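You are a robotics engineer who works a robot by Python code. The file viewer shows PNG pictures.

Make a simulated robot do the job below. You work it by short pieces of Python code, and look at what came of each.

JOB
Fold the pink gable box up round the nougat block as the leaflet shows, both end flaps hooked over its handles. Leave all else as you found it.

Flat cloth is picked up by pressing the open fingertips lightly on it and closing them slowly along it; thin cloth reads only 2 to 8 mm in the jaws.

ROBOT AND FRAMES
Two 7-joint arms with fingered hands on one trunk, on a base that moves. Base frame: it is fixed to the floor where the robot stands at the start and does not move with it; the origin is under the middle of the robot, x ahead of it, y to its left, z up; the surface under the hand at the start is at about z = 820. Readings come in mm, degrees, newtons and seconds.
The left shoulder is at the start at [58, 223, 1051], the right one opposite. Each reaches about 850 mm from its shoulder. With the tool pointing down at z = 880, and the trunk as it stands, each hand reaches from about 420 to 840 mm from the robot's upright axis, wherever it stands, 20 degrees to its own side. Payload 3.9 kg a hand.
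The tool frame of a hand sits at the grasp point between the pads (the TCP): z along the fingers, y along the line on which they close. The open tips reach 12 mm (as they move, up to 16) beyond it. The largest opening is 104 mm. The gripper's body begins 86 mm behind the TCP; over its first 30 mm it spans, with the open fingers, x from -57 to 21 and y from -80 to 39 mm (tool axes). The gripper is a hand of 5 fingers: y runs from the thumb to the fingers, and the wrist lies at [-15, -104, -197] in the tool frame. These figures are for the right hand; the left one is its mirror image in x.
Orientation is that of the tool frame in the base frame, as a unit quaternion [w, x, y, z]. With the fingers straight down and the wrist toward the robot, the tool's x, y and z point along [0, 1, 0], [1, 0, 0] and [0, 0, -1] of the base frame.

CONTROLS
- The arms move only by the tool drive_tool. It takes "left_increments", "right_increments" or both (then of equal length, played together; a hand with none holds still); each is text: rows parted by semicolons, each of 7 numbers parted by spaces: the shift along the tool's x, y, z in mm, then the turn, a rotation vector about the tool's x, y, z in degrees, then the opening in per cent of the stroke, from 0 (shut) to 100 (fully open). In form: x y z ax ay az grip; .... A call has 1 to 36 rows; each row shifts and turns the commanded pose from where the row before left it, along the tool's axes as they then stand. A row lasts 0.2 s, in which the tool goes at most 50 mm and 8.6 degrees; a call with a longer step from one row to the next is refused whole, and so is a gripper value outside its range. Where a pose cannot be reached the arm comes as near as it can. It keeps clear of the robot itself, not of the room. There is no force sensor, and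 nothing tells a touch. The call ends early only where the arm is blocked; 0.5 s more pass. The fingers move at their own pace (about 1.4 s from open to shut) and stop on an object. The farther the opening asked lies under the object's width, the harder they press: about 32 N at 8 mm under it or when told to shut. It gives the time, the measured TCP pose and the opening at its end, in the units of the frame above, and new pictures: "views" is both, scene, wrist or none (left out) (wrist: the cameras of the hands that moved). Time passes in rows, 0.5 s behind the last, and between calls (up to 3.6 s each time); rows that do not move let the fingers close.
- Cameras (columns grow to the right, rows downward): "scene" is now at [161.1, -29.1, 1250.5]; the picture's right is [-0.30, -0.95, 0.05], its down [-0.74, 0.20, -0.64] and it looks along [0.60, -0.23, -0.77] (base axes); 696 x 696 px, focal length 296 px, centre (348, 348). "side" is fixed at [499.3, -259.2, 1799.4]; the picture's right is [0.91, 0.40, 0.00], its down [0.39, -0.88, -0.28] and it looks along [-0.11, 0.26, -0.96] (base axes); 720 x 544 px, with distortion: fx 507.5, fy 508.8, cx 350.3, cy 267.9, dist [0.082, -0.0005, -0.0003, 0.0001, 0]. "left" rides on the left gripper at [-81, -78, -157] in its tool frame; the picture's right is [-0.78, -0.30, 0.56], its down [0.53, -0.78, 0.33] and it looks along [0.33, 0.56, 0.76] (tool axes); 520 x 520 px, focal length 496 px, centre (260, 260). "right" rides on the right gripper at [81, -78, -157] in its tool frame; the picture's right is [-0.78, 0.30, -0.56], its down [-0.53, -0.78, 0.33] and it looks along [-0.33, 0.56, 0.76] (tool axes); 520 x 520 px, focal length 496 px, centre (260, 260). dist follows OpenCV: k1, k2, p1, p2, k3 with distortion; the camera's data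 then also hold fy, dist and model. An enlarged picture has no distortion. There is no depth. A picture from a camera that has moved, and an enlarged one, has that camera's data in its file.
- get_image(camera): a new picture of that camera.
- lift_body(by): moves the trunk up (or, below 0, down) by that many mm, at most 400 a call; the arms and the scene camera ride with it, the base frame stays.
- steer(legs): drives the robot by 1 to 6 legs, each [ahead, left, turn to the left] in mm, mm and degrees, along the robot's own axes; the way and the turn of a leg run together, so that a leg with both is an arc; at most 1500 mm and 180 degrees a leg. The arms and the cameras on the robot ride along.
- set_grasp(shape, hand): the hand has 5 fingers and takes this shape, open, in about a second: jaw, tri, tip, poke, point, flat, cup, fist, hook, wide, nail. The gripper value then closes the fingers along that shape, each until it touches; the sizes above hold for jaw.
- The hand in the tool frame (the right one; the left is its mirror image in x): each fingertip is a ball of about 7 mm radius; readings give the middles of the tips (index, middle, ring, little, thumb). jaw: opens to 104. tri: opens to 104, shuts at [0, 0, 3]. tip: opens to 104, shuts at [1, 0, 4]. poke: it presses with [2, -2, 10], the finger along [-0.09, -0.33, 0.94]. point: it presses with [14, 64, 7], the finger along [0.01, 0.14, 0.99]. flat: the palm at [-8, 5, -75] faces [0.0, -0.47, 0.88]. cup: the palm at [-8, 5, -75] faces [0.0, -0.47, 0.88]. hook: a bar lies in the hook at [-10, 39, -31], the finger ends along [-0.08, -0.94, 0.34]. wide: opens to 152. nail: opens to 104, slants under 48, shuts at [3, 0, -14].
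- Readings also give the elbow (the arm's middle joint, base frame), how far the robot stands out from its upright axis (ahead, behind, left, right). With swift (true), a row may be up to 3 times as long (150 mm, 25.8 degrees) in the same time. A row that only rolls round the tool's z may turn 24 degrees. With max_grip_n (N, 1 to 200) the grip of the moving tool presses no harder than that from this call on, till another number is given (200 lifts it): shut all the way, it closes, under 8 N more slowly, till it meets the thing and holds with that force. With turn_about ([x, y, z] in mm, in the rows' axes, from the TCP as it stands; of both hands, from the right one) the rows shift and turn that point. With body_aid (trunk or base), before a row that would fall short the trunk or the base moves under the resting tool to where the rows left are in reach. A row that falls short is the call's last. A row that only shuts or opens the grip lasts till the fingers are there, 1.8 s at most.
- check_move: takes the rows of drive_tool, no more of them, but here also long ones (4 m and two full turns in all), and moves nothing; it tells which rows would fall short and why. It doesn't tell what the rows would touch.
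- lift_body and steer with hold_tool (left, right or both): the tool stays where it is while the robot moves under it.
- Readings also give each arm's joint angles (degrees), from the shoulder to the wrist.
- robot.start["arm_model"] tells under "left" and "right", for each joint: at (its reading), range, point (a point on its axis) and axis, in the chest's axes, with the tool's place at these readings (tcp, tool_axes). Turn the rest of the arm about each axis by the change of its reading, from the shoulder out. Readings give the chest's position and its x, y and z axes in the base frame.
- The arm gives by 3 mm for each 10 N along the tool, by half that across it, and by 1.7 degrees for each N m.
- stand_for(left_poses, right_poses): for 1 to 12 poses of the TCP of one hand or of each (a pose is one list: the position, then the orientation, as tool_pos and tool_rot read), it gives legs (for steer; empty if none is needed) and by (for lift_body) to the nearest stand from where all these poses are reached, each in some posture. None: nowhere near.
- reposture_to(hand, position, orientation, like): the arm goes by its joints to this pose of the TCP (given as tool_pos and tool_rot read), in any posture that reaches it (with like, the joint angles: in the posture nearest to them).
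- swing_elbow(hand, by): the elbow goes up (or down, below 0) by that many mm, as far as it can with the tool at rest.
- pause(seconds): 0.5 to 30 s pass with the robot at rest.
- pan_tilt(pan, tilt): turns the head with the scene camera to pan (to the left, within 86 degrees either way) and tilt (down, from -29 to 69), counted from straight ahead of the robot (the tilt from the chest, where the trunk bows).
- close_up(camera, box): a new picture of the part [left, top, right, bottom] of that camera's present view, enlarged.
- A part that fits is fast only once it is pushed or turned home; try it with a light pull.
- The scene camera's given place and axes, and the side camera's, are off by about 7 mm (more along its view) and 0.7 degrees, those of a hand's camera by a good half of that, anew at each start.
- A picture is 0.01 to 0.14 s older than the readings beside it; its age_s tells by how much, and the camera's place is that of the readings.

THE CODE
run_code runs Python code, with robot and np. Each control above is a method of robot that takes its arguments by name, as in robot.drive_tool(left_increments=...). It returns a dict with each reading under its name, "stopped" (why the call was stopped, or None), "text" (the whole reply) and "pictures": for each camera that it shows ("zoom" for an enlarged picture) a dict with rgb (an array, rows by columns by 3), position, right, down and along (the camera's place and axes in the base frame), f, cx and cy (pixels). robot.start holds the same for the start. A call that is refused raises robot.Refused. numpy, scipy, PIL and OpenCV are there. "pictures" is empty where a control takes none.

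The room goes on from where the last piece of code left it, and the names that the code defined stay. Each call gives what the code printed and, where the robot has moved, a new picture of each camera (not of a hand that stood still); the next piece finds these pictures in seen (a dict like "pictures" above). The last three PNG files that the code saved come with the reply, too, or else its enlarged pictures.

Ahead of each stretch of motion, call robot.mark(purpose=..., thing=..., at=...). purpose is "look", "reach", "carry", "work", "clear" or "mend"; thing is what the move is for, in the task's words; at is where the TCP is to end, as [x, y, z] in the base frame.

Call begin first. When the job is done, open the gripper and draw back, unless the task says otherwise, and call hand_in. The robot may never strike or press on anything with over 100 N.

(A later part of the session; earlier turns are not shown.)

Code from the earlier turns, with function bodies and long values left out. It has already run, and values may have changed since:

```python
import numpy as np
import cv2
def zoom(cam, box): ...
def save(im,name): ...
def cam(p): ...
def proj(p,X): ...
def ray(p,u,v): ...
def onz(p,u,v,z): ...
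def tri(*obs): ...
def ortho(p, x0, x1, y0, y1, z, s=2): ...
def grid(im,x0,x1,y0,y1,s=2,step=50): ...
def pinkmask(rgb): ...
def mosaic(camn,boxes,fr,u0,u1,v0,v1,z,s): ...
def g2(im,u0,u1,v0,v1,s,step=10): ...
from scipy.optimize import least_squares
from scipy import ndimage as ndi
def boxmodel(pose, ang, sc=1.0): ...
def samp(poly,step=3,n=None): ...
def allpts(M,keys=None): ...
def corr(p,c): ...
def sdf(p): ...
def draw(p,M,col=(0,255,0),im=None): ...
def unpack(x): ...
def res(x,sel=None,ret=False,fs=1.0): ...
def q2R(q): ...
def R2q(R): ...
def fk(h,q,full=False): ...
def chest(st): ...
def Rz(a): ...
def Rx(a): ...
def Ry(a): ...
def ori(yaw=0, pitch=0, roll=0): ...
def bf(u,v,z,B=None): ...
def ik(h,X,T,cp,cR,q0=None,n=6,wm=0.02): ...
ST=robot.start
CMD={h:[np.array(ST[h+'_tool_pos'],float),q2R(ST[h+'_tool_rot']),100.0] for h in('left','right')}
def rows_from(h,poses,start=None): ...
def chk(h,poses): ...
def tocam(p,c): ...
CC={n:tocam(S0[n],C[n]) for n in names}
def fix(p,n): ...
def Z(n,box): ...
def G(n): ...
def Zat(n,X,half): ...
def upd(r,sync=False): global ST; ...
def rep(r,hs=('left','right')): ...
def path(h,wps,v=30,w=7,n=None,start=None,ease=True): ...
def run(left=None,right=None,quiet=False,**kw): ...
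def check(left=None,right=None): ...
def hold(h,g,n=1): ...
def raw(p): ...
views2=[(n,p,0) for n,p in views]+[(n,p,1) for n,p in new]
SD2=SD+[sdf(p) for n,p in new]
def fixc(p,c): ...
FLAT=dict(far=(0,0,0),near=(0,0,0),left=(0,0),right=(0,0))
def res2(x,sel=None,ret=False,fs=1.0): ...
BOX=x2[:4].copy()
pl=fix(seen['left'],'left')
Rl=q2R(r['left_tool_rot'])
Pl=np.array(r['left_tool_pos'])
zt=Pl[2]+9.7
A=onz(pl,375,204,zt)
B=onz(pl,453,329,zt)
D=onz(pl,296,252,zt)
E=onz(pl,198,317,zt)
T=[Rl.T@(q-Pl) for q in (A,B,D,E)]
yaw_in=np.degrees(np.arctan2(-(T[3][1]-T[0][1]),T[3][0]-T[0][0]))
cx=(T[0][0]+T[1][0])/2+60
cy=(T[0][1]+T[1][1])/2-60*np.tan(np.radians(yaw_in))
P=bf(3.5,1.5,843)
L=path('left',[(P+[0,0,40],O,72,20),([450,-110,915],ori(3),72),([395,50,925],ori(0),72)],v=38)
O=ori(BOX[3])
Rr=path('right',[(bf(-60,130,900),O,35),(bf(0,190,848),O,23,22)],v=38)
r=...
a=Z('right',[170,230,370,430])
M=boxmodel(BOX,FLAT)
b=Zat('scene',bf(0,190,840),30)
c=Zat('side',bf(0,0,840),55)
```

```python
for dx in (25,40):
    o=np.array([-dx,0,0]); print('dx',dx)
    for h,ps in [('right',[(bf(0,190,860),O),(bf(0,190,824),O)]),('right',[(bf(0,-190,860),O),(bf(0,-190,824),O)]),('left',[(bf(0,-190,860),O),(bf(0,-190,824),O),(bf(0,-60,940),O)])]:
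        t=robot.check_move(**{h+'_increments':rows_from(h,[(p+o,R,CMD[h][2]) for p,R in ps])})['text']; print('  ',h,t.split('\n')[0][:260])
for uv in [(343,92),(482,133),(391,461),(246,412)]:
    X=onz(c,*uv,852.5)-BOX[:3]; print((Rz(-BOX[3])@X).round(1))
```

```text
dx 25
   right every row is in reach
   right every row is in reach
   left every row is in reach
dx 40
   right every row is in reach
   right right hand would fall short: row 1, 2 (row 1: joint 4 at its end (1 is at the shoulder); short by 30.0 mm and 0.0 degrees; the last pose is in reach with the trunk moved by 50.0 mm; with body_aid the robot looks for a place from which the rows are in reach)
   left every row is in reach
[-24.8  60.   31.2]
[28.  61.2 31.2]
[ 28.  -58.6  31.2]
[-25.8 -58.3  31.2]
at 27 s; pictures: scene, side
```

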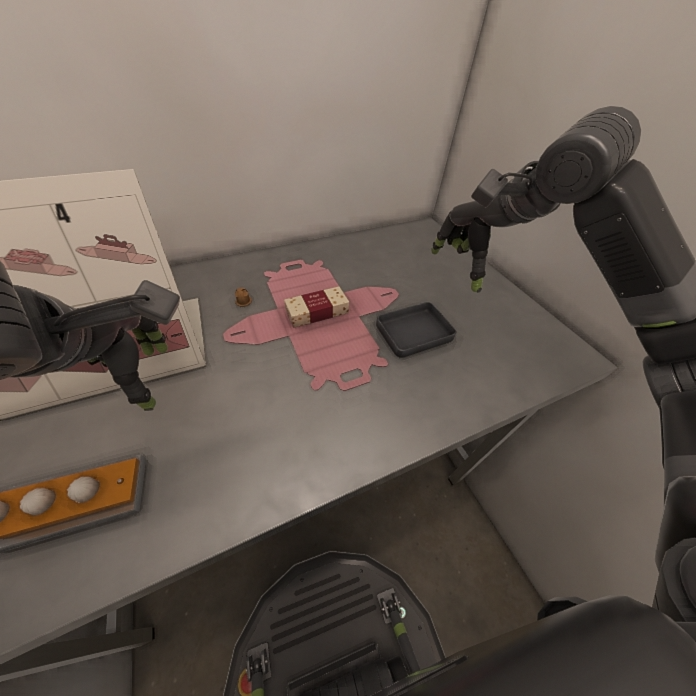

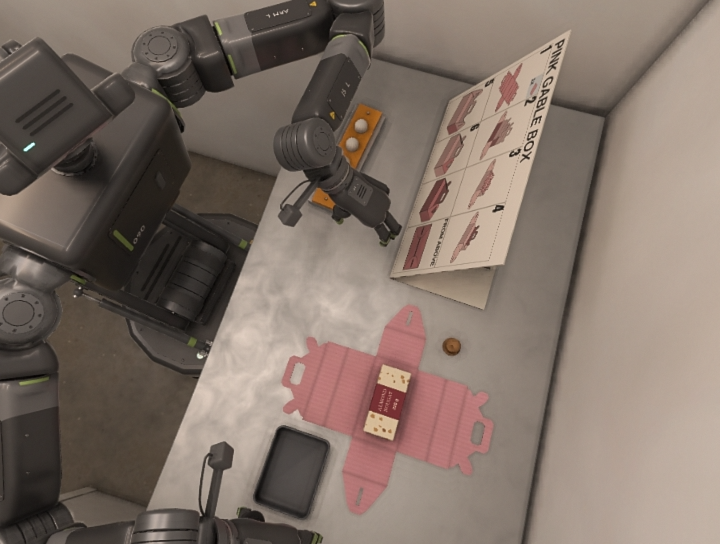

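```python
robot.mark(purpose='reach',thing='far handle of the box',at=list(bf(0,190,826)))
r=robot.steer(legs=[[25,0,0]]); upd(r,True); print(r['robot x, y, heading'],r['chest position'])
Rr=path('right',[(bf(-60,130,900),O,35),(bf(0,190,848),O,23,22)],v=38)
if check(right=Rr):
    r=run(right=Rr)
    a=Z('right',[170,230,370,430]); save(draw(a,M),'a.png')
    b=Zat('scene',bf(0,190,840),30); save(b['rgb'],'b.png')
```

```text
[-28.4, -85.7, 0.3] [-9.4, -85.2, 1057.6]
13 rows: ['every row is in reach']
t 31.9 stopped None
right [ 741.  -192.   847.3] err [-0.9 -2.4 -0.7] [-0.3  0.3  0.2] open 23.2 nail q [87.7, 4.0, -46.8, 34.7, 37.6, -66.3, 16.4]
   tips [[2.0, 18.9, -12.5], [-9.3, -3.7, -47.6], [-24.8, -7.2, -54.9], [-35.5, -7.7, -61.7], [2.4, -20.1, -15.0]]
at 32 s; pictures: scene, right, left, side, a.png, b.png
```

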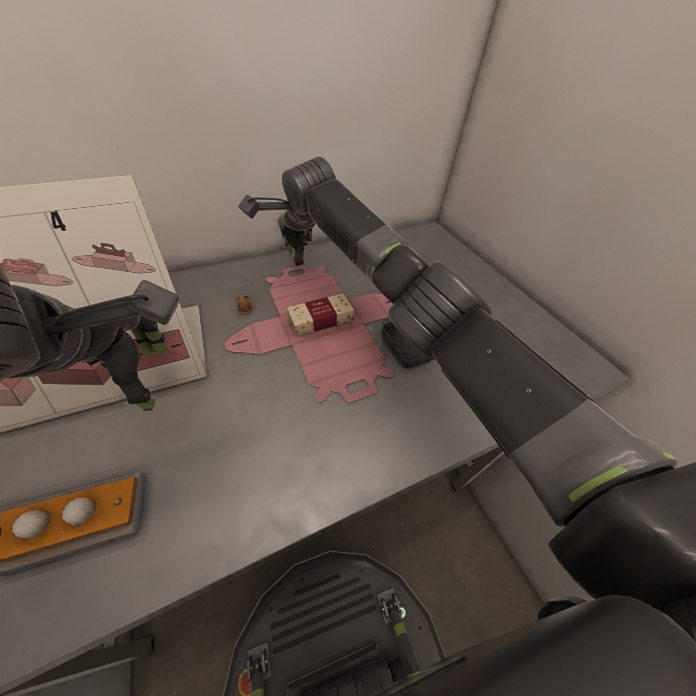

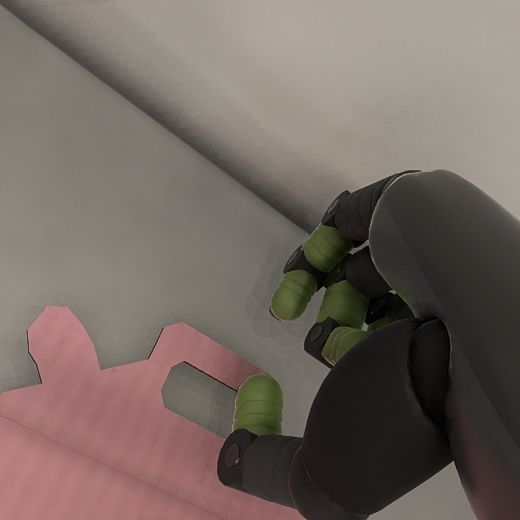

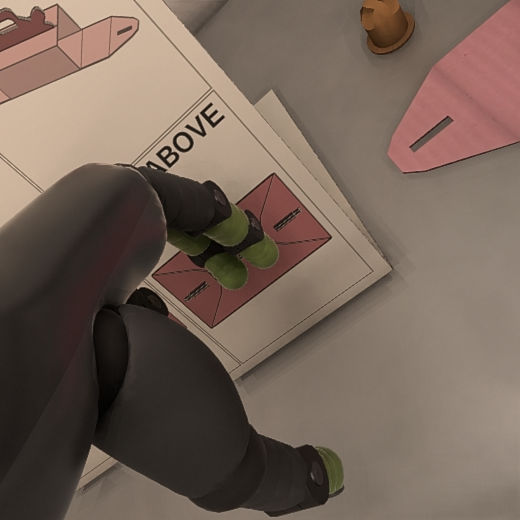

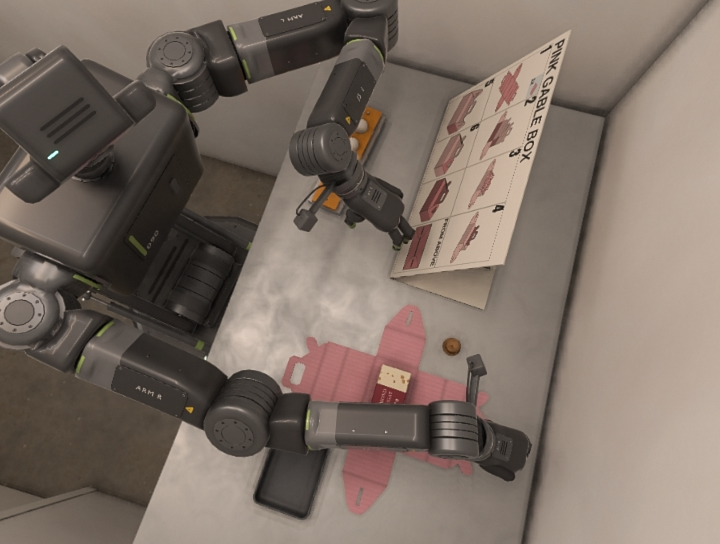

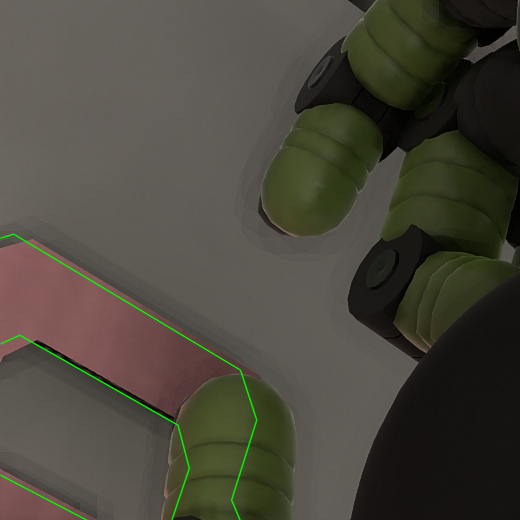

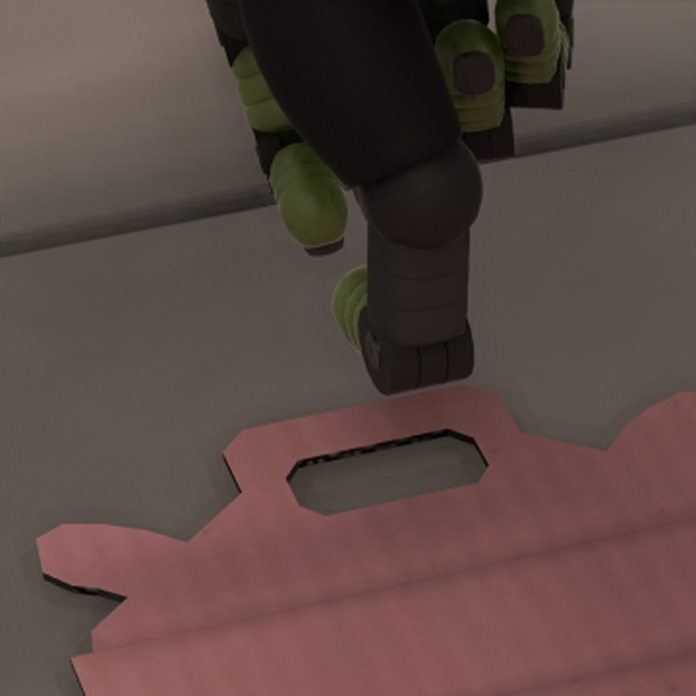

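```python
def toolp(h,r=None):
    r=r or ST; return np.array(r[h+'_tool_pos'],float),q2R(r[h+'_tool_rot'])
def tipsW(h,r=None):
    r=r or ST; P,R=toolp(h,r); return P+np.array(r[h+'_fingertips'])@R.T
def drawtips(p,h,im=None,idx=(0,1,2,3,4),r=None):
    im=(p['rgb'] if im is None else im).copy()
    for i in idx:
        X=tipsW(h,r)[i]; u,v=proj(p,X)[0]; rad=7*p['f']/((X-p['position'])@p['along'])
        cv2.circle(im,(int(u),int(v)),int(rad),(0,200,255),1,cv2.LINE_AA); cv2.circle(im,(int(u),int(v)),2,(0,200,255),-1)
    return im
def fitbox(obs,pose,ang,keys,free,thrs=(6,3,1.5,1),prior=None,verbose=True):
    # obs: list of fixed pictures ; free: list of names e.g. 'x','y','z','th',('far',0)
    sds=[sdf(p) for p in obs]
    def mk(x):
        po=np.array(pose,float); an={k:list(map(float,v)) for k,v in ang.items()}
        for f,d in zip(free,x):
            if isinstance(f,str): po[['x','y','z','th'].index(f)]+=d
            else: an[f[0]][f[1]]+=d
        return po,an
    def dist(x):
        po,an=mk(x); P=allpts(boxmodel(po,an),keys); o=[]
        for p,sd in zip(obs,sds):
            uv=proj(p,P); h,w=sd.shape
            ok=(uv[:,0]>3)&(uv[:,0]<w-4)&(uv[:,1]>3)&(uv[:,1]<h-4)
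            o.append((ndi.map_coordinates(sd,[uv[:,1],uv[:,0]],order=1,mode='nearest')*np.linalg.norm(P-p['position'],axis=1)/p['f'],ok))
        return o
    x=np.zeros(len(free)); pr=np.array(prior if prior is not None else [10]*len(free),float)
    for thr in thrs:
        sel=[ok&(np.abs(d)<thr) for d,ok in dist(x)]
        f=lambda x: np.concatenate([np.sign(d[s])*np.sqrt(np.log1p((d[s]/(thr/2))**2)) for (d,ok),s in zip(dist(x),sel)]+[x/pr])
        x=least_squares(f,x,max_nfev=30,diff_step=None).x
    if verbose: print('fit',dict(zip(map(str,free),x.round(2))),[(int(s.sum()),int(ok.sum()),round(float(np.std(d[s])),2) if s.any() else None) for (d,ok),s in zip(dist(x),sel)])
    return mk(x)
a2=Z('right',[0,220,320,520])
po,_=fitbox([a2],BOX,FLAT,['far_h','far_hole','far_r1'],['x','y'])
po3,_=fitbox([a2],BOX,FLAT,['far_h','far_hole','far_r1'],['x','y','z','th'])
a=Z('right',[200,240,440,500])
save(drawtips(a,'right',draw(a,boxmodel(po,FLAT))),'a.png')
save(drawtips(b,'right',draw(b,M)),'b.png')
P,R=toolp('right')
def onplane(p,u,v,P0,n):
    o,d=ray(p,u,v); return o+d*((P0-o)@n)/(d@n)
pr=G('right')
for nm,uv,xx in [('thumb IP',(232,458),11),('idx DIP',(292,258),10),('idx PIP',(333,207),10)]:
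    print(nm,(R.T@(onplane(pr,*uv,P+R@[xx,0,0],R[:,0])-P)).round(1))
print('bar centre in tool',(R.T@(bf(0,190,821.3,po)-P)).round(1))
```

```text
fit {'x': np.float64(1.04), 'y': np.float64(-2.81)} [(74, 103, 0.35)]
fit {'x': np.float64(0.58), 'y': np.float64(-2.78), 'z': np.float64(1.36), 'th': np.float64(0.08)} [(74, 101, 0.31)]
thumb IP [ 11.  -45.  -31.1]
idx DIP [ 10.   30.4 -25.4]
idx PIP [ 10.   46.7 -43.2]
bar centre in tool [-0.5  2.  26. ]
at 32 s; pictures: a.png, b.png
```

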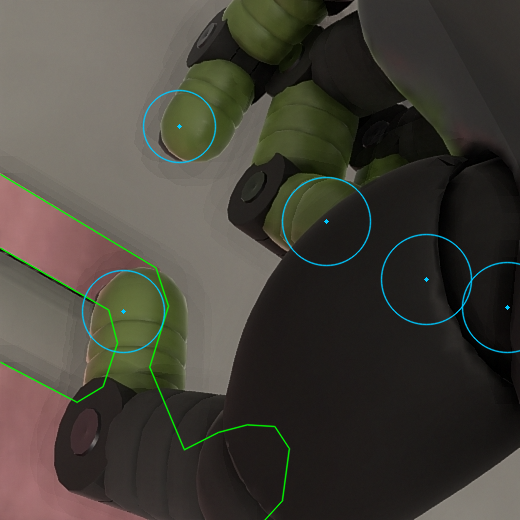

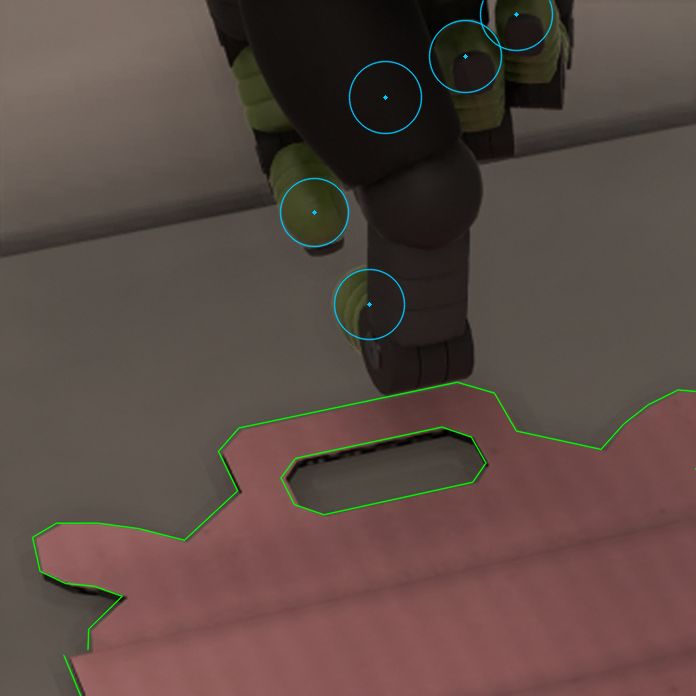

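```python
TIPOBS={'right':[],'left':[]}; CALV={'right':[(p,sd,M) for (n,p,k),sd in zip(views2,SD2) if n=='right'],'left':[(p,sd,M) for (n,p,k),sd in zip(views2,SD2) if n=='left']}
TIPOBS['right']+=[(raw(a),tipsW('right')[0],(192,129)),(raw(a),tipsW('right')[4],(137,313))]
CALV['right'].append((raw(a2),sdf(a2),M))
def recal(n):
    PP=[allpts(m) for p,sd,m in CALV[n]]
    def dist(c):
        o=[]
        for (p,sd,m),P in zip(CALV[n],PP):
            q=fixc(p,c); uv=proj(q,P); h,w=sd.shape
            ok=(uv[:,0]>3)&(uv[:,0]<w-4)&(uv[:,1]>3)&(uv[:,1]<h-4)
            o.append((ndi.map_coordinates(sd,[uv[:,1],uv[:,0]],order=1,mode='nearest')*np.linalg.norm(P-p['position'],axis=1)/p['f'],ok))
        return o
    c=CC[n].copy()
    for thr in (4,2.5,2):
        sel=[ok&(np.abs(d)<thr) for d,ok in dist(c)]
        f=lambda c: np.concatenate([d[s]/np.sqrt(max(s.sum(),1))*1.2 for (d,ok),s in zip(dist(c),sel)]+[(proj(fixc(p,c),X)[0]-uv)*200/p['f']/0.5 for p,X,uv in TIPOBS[n]]+[c[:3]/3,c[3:]/.3])
        c=least_squares(f,c,x_scale=[1,1,1,.1,.1,.1]).x
    print(n,CC[n].round(2),'->',c.round(2),[round(float(np.sqrt(np.mean(d[s]**2))),2) for (d,ok),s in zip(dist(c),sel)]); CC[n]=c
recal('right')
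P=bf(0,191.3,812)
Rr=path('right',[(bf(0,191.3,822),O,23,14),(P,O,23,5)])
Rr+=[(P,O,23),(P,O,0)]
robot.mark(purpose='reach',thing='far handle of the box',at=list(P))
r=run(right=Rr,max_grip_n=5)
a=Z('right',[170,250,400,480]); save(a['rgb'],'a.png')
b=Zat('scene',bf(0,190,830),25); save(b['rgb'],'b.png')
```

```text
right [ 0.87 -0.72 -1.05 -0.16  0.02 -0.03] -> [-2.64 -0.74 -0.71 -0.12  0.47 -0.06] [1.02, 0.45, 0.58, 1.09, 0.89, 0.35, 0.29, 0.79]
t 34.0 stopped None
right [ 743.  -189.8  813.8] err [-0.2 -0.3  1.8] [-0.2 -0.   0.4] open 12.5 nail q [85.5, 2.8, -46.8, 31.3, 36.7, -61.7, 15.5]
   tips [[2.9, 10.8, -13.2], [-9.3, -3.7, -47.6], [-24.8, -7.2, -54.9], [-35.5, -7.7, -61.7], [2.4, -14.8, -15.0]]
at 34 s; pictures: scene, right, side, a.png, b.png
```

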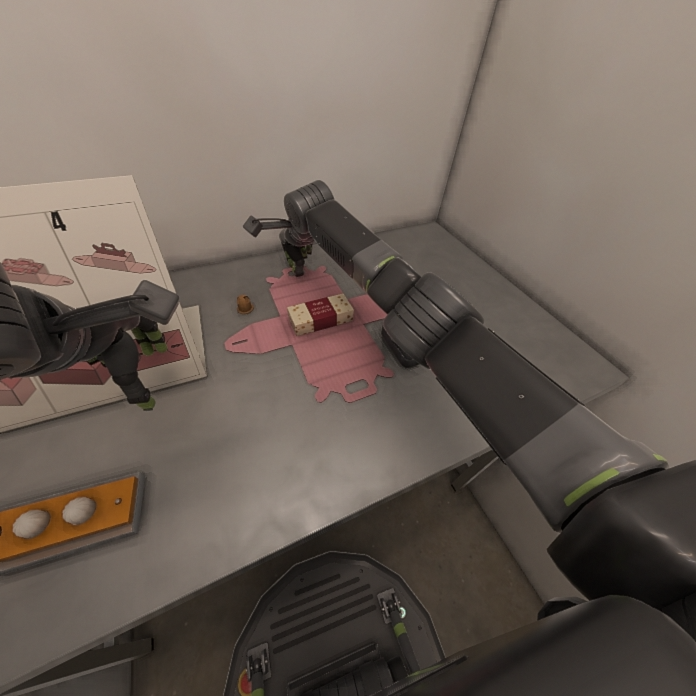

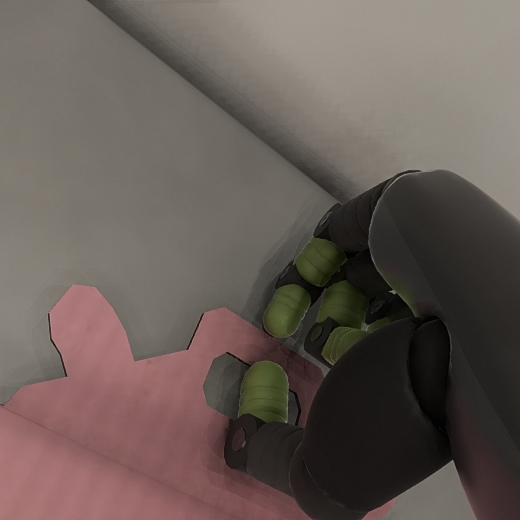

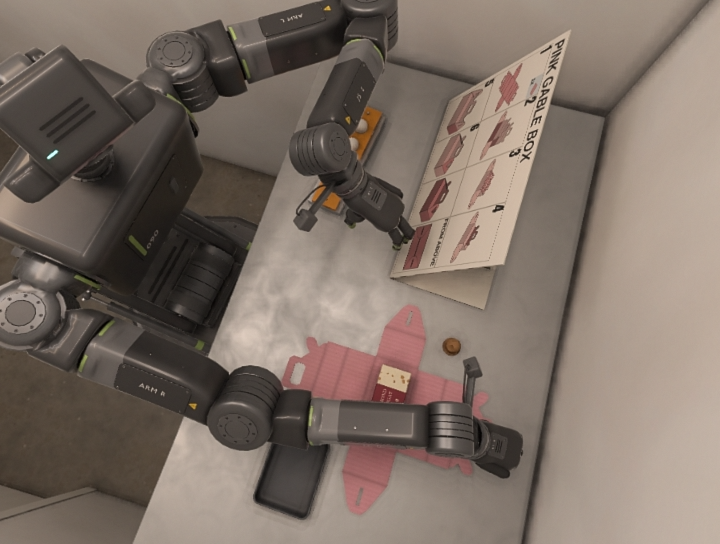

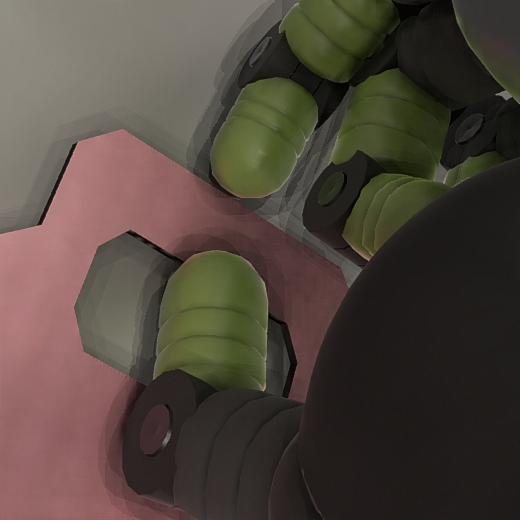

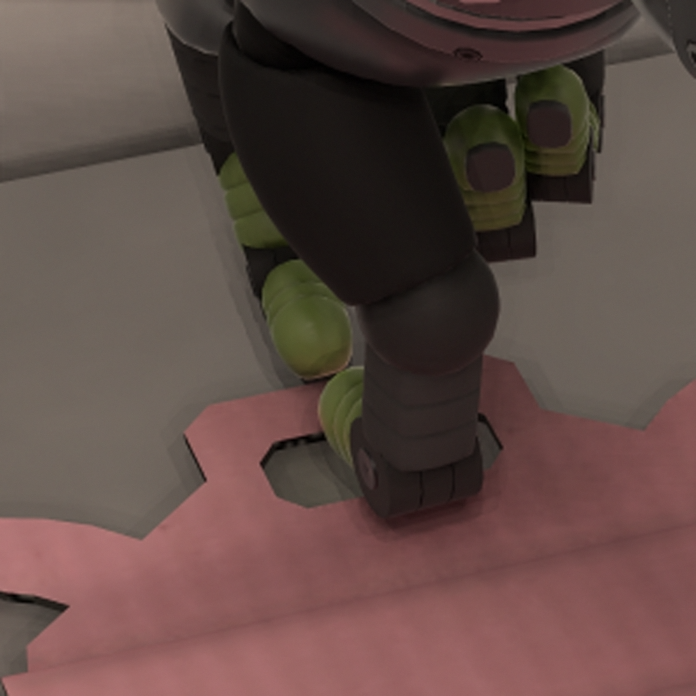

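```python
r=robot.get_image(camera='right'); print(r['text'][:900])
a=Z('right',[230,310,320,400]); save(a['rgb'],'a.png')
b=Zat('scene',bf(0,190,825),12); save(b['rgb'],'b.png')
```

```text
taken
at 34 s; pictures: a.png, b.png
```

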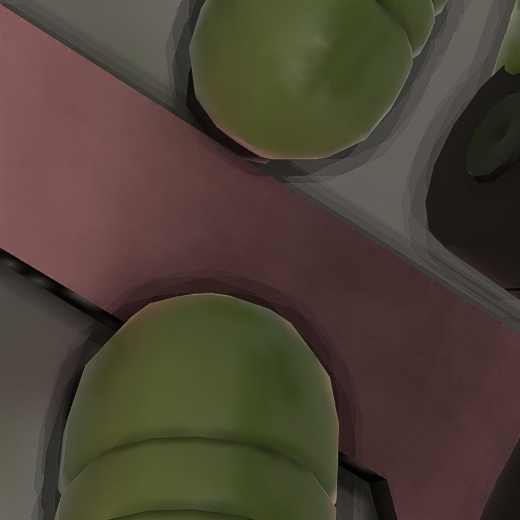

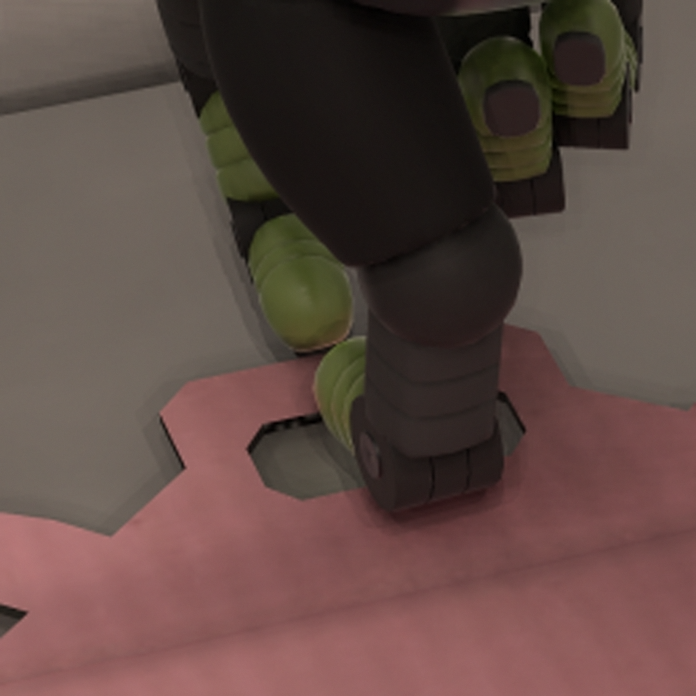

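```python
Rr=[(bf(0,191.3-(96-np.sqrt(96**2-max(h-3,0)**2)),812+h),O,0) for h in (4,10,17,25,33)]
robot.mark(purpose='work',thing='far wall of the box',at=list(Rr[-1][0]))
r=run(right=Rr)
a=Z('right',[170,250,400,480]); save(a['rgb'],'a.png')
b=Zat('scene',bf(0,130,840),50); save(b['rgb'],'b.png')
```

```text
t 35.5 stopped None
right [ 738.3 -191.3  845.5] err [-0.1 -1.3  0.5] [-0.3  0.2  0.2] open 6.6 nail q [86.9, 4.3, -46.1, 36.0, 36.7, -66.8, 16.7]
   tips [[3.4, 8.0, -14.2], [-9.7, -2.6, -56.9], [-24.8, -6.2, -63.7], [-36.3, -6.0, -68.8], [2.7, -12.1, -16.6]]
at 36 s; pictures: scene, right, side, a.png, b.png
```

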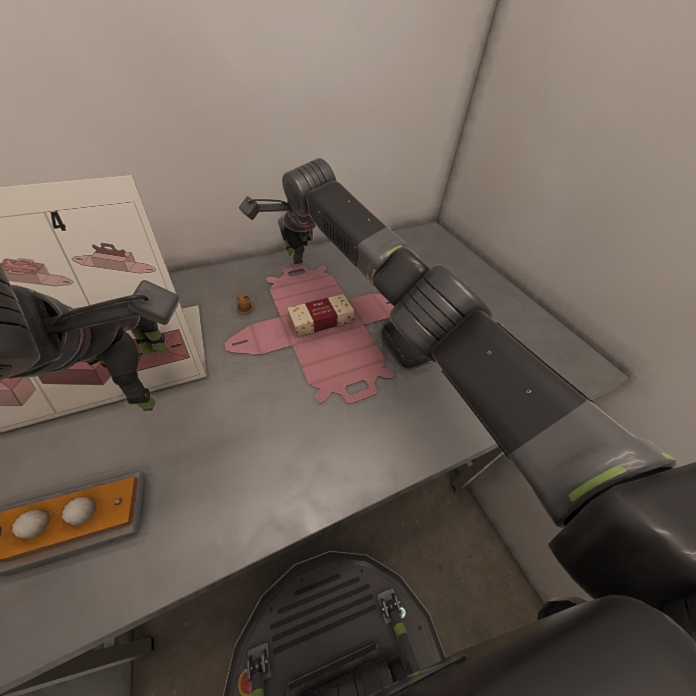

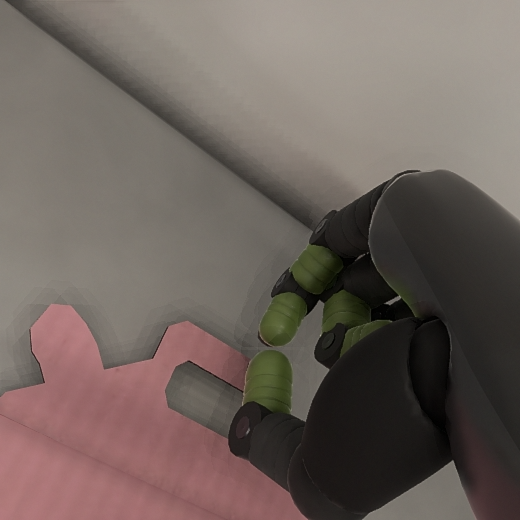

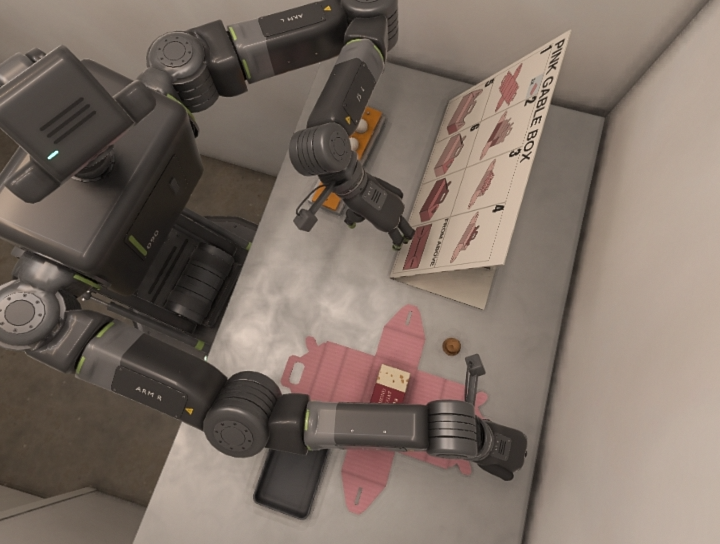

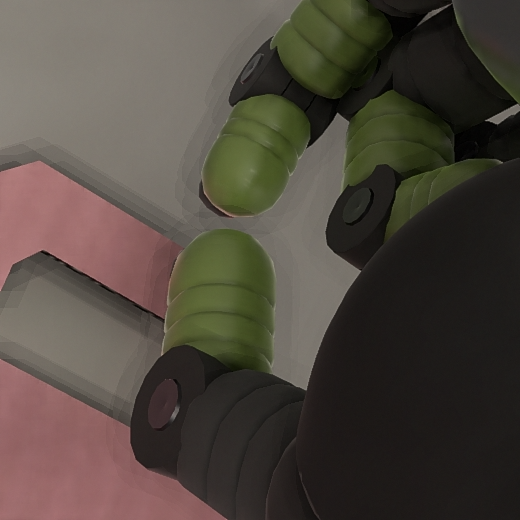

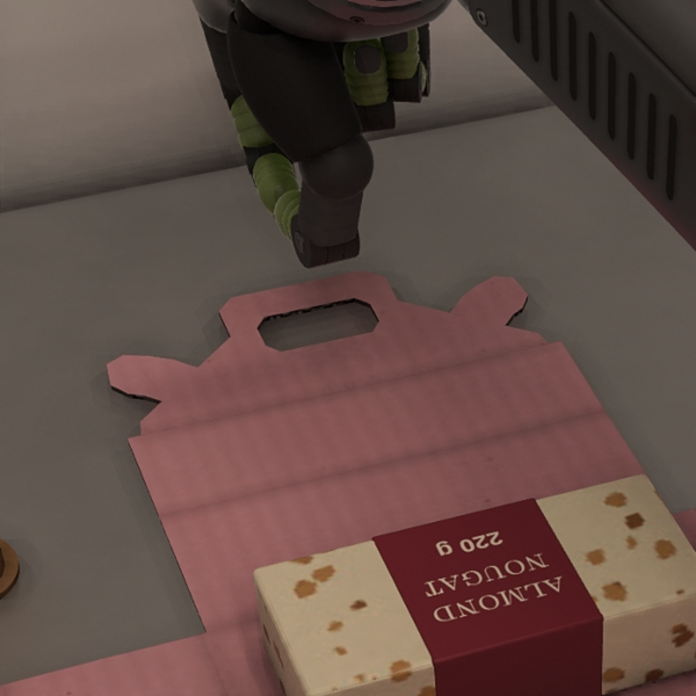

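```python
t=robot.check_move(right_increments='0 0 0 0 0 0 0')['text']; print(t)
a=Z('right',[235,310,315,390]); save(a['rgb'],'a.png')
b=Zat('scene',tipsW('right')[0],14); save(b['rgb'],'b.png')
c=Zat('side',bf(0,0,821),90)
po,_=fitbox([G('side'),c,Zat('side',bf(150,0,821),45),Zat('side',bf(0,-150,821),45)],BOX,FLAT,None,['x','y','th'])
save(draw(c,boxmodel(po,FLAT)),'c.png')
```

```text
every row is in reach
right fingertips at the last pose, as now bent (base frame): [[745.0, -186.0, 859.0], [737.0, -200.0, 902.0], [735.0, -217.0, 909.0], [737.0, -228.0, 914.0], [727.0, -189.0, 862.0]]
fit {'x': np.float64(-1.69), 'y': np.float64(-0.54), 'th': np.float64(-0.13)} [(172, 568, 0.59), (369, 507, 0.45), (122, 122, 0.29), (119, 150, 0.27)]
at 36 s; pictures: scene, side, a.png, b.png, c.png
```

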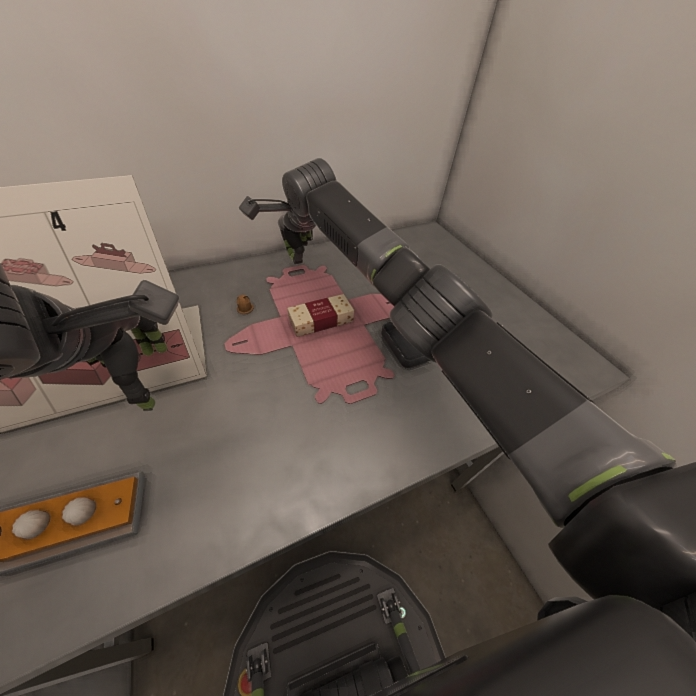

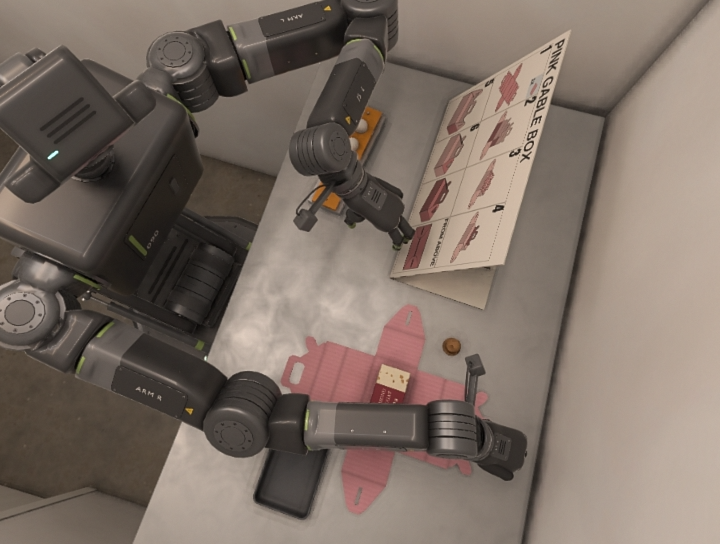

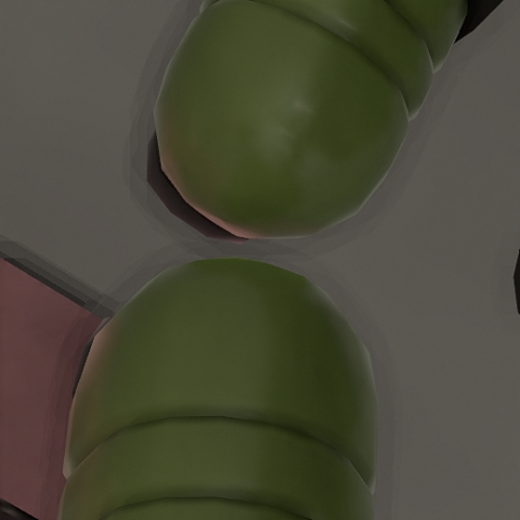

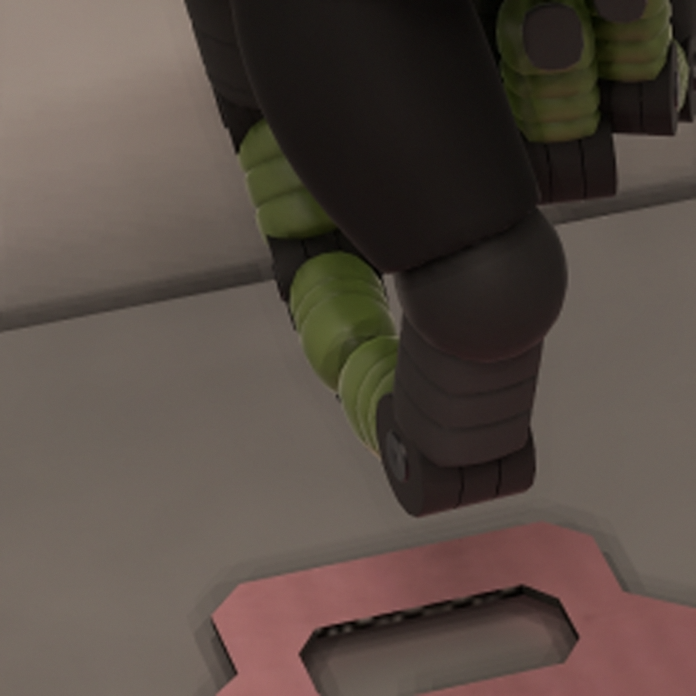

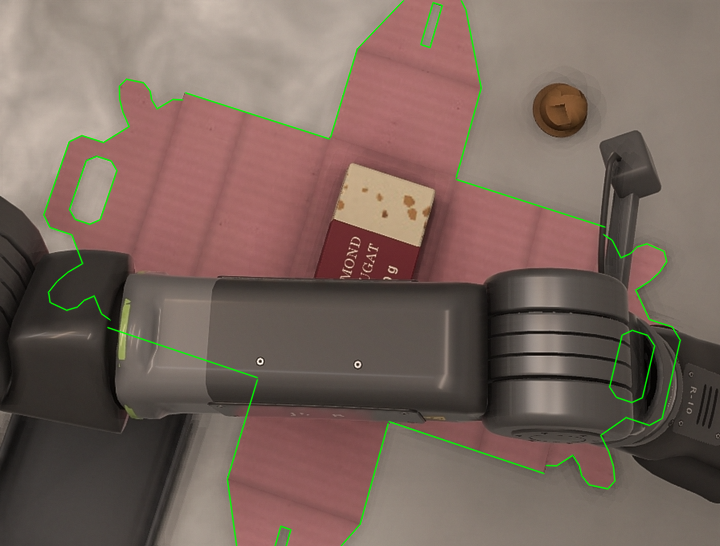

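```python
BOX=po.copy(); M=boxmodel(BOX,FLAT)
pr=G('right'); P,R=toolp('right')
def tt(uv,xx): return (R.T@(onplane(pr,*uv,P+R@[xx,0,0],R[:,0])-P))
for op,dip,ip,ti,th_ in [(23,(293.5,256.9),(232,458),(18.9,-12.5),(-20.1,-15)),(12.5,(285,272.6),(238.6,439.3),(10.8,-13.2),(-14.8,-15)),(6.6,(281,280.5),(242.5,429.1),(8,-14.2),(-12.1,-16.6))]:
    A=tt(dip,11.5);B=tt(ip,13)
    print(op,A.round(1),B.round(1),'slant idx',np.degrees(np.arctan2(A[1]-ti[0],ti[1]-A[2])).round(),np.hypot(A[1]-ti[0],ti[1]-A[2]).round(1),'thumb',np.degrees(np.arctan2(th_[0]-B[1],th_[1]-B[2])).round(),np.hypot(th_[0]-B[1],th_[1]-B[2]).round(1))
a=Z('left',[290,430,370,510]); b=Zat('scene',tipsW('left')[4],14); c=Zat('side',tipsW('left')[0],14)
save(drawtips(a,'left',idx=(4,)),'a.png'); save(drawtips(b,'left',idx=(4,)),'b.png'); save(c['rgb'],'c.png')
```

```text
23 [ 11.5  28.4 -25.7] [ 13.  -46.4 -30.8] slant idx 36.0 16.3 thumb 59.0 30.7
12.5 [ 11.5  22.1 -23.3] [ 13.  -41.2 -31.2] slant idx 48.0 15.2 thumb 58.0 30.9
6.6 [ 11.5  18.9 -22.3] [ 13.  -38.2 -31.5] slant idx 53.0 13.6 thumb 60.0 30.1
at 36 s; pictures: a.png, b.png, c.png
```

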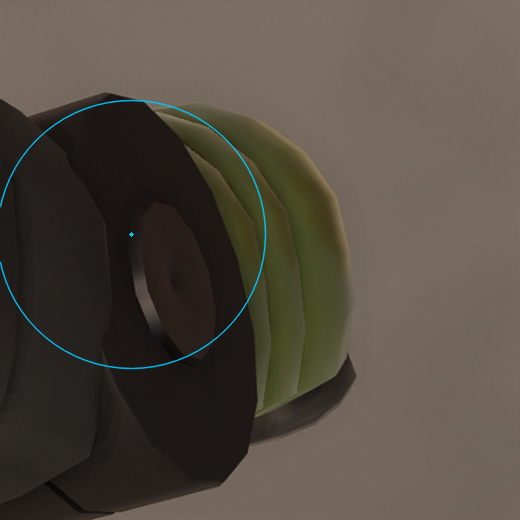

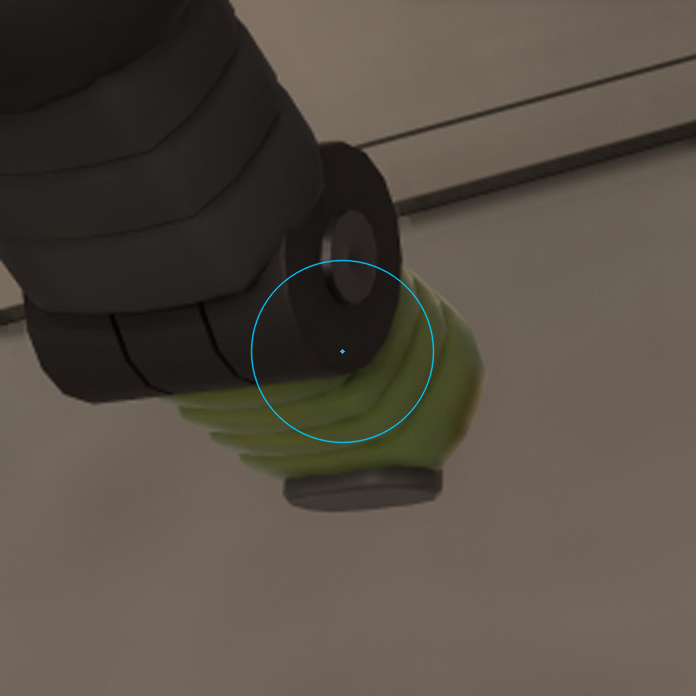

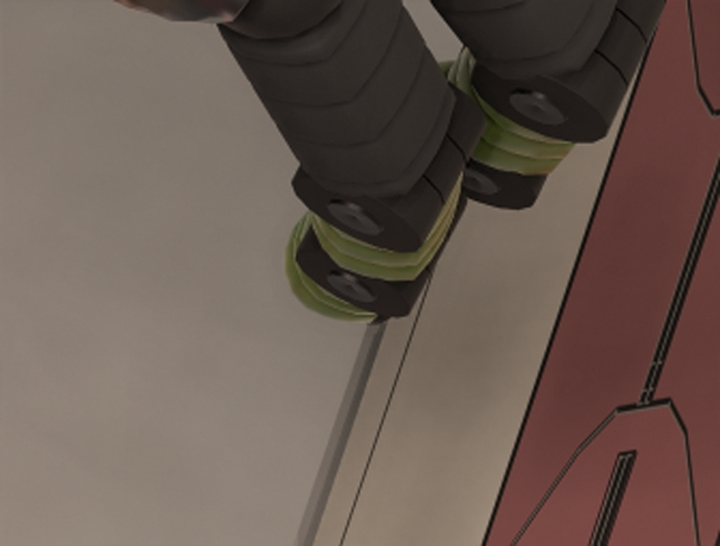

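```python
P=bf(0,192.8,809.5)
Rr=path('right',[(bf(0,192.8,828),O,21,9),(bf(0,192.8,817),O,21,9),(P,O,21,5)])
Rr+=[(P,O,21),(P,O,0),(P,O,0),(P,O,0),(P,O,0)]
robot.mark(purpose='mend',thing='far handle of the box',at=list(P))
r=run(right=Rr,max_grip_n=16)
a=Z('right',[220,300,330,410]); save(a['rgb'],'a.png')
b=Zat('scene',bf(0,190,825),14); save(b['rgb'],'b.png')
```

```text
t 38.5 stopped None
right [ 743.8 -191.3  813.2] err [ 0.8 -1.   3.7] [-0.2 -0.1  0.2] open 8.5 nail q [85.4, 2.6, -46.0, 31.2, 36.0, -61.7, 15.2]
   tips [[4.7, 10.0, -13.2], [-7.4, -4.6, -50.3], [-25.0, -6.5, -57.9], [-35.5, -7.5, -65.2], [3.3, -15.5, -15.9]]
at 38 s; pictures: scene, right, side, a.png, b.png
```

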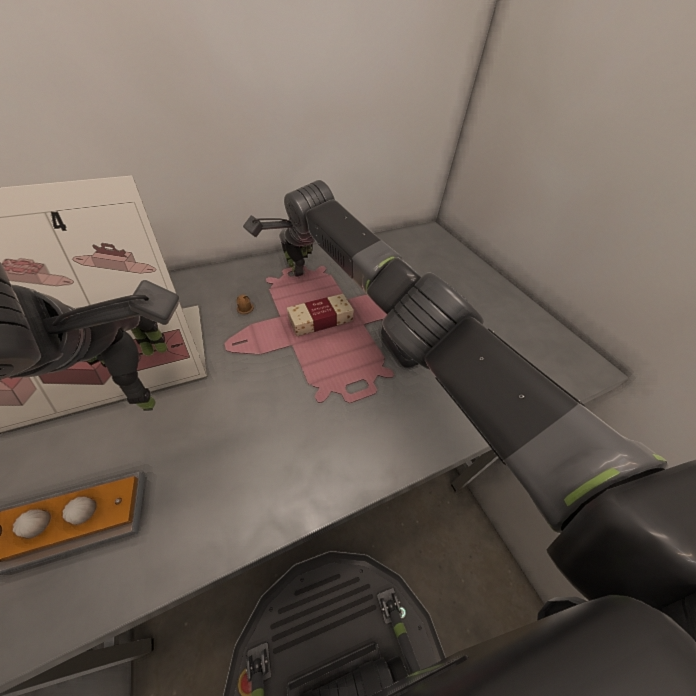

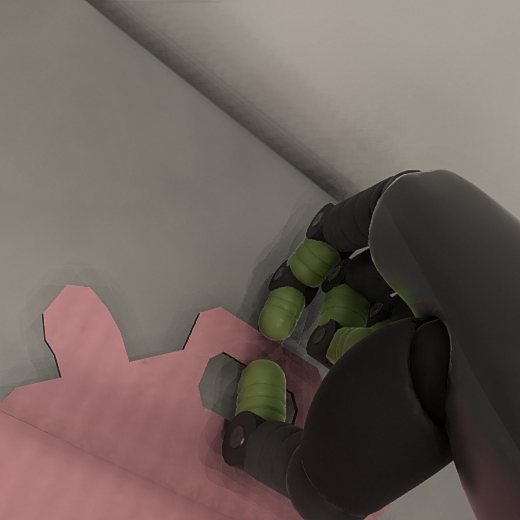

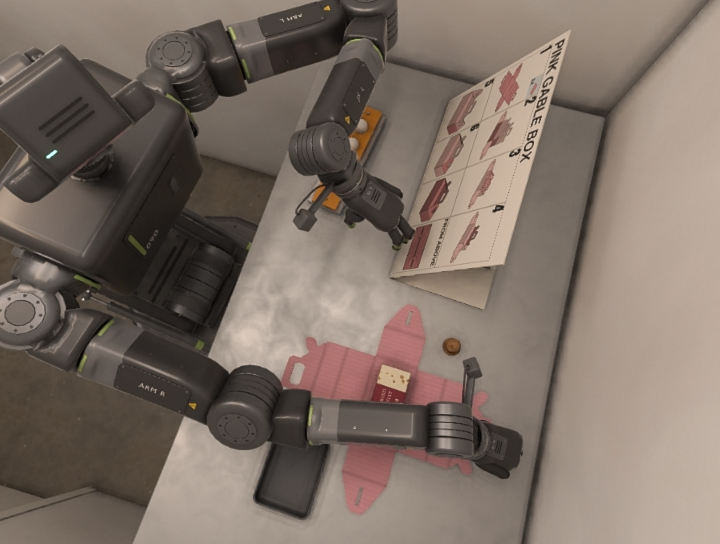

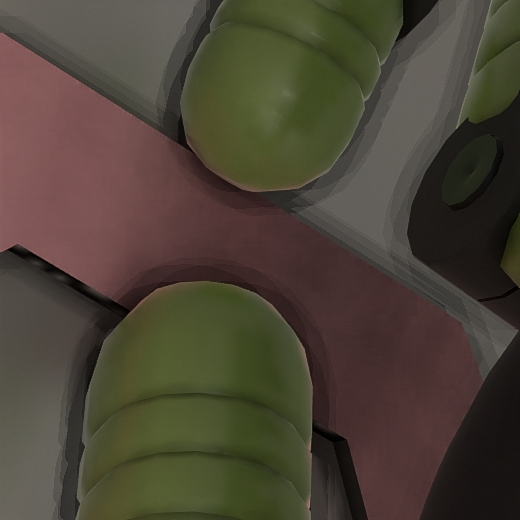

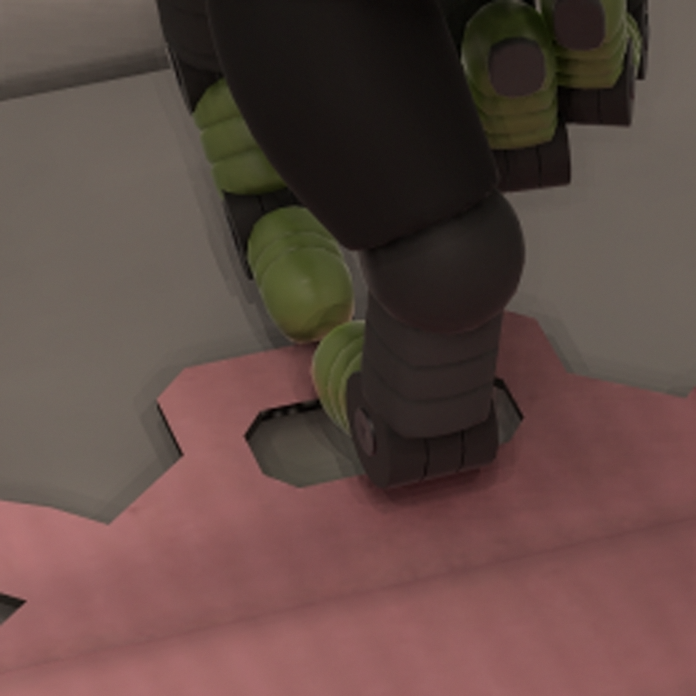

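```python
Rr=[(bf(0,192.8-(110-np.sqrt(110**2-max(h-5,0)**2)),809.5+h),O,0) for h in (3,6,10,15,21,28)]
robot.mark(purpose='work',thing='far wall of the box',at=list(Rr[-1][0]))
r=run(right=Rr)
a=Z('right',[170,250,400,480]); save(a['rgb'],'a.png')
b=Zat('scene',bf(0,130,840),50); save(b['rgb'],'b.png')
```

```text
t 40.2 stopped None
right [ 740.5 -192.6  838. ] err [-0.1 -2.   0.5] [0. 0. 0.] open 7.3 nail q [86.4, 3.8, -45.5, 34.9, 35.9, -65.8, 16.4]
   tips [[9.2, 9.1, -13.9], [-8.6, -3.1, -58.7], [-24.5, -4.6, -64.3], [-37.5, -5.5, -70.4], [4.9, -14.7, -13.7]]
at 40 s; pictures: scene, right, side, a.png, b.png
```

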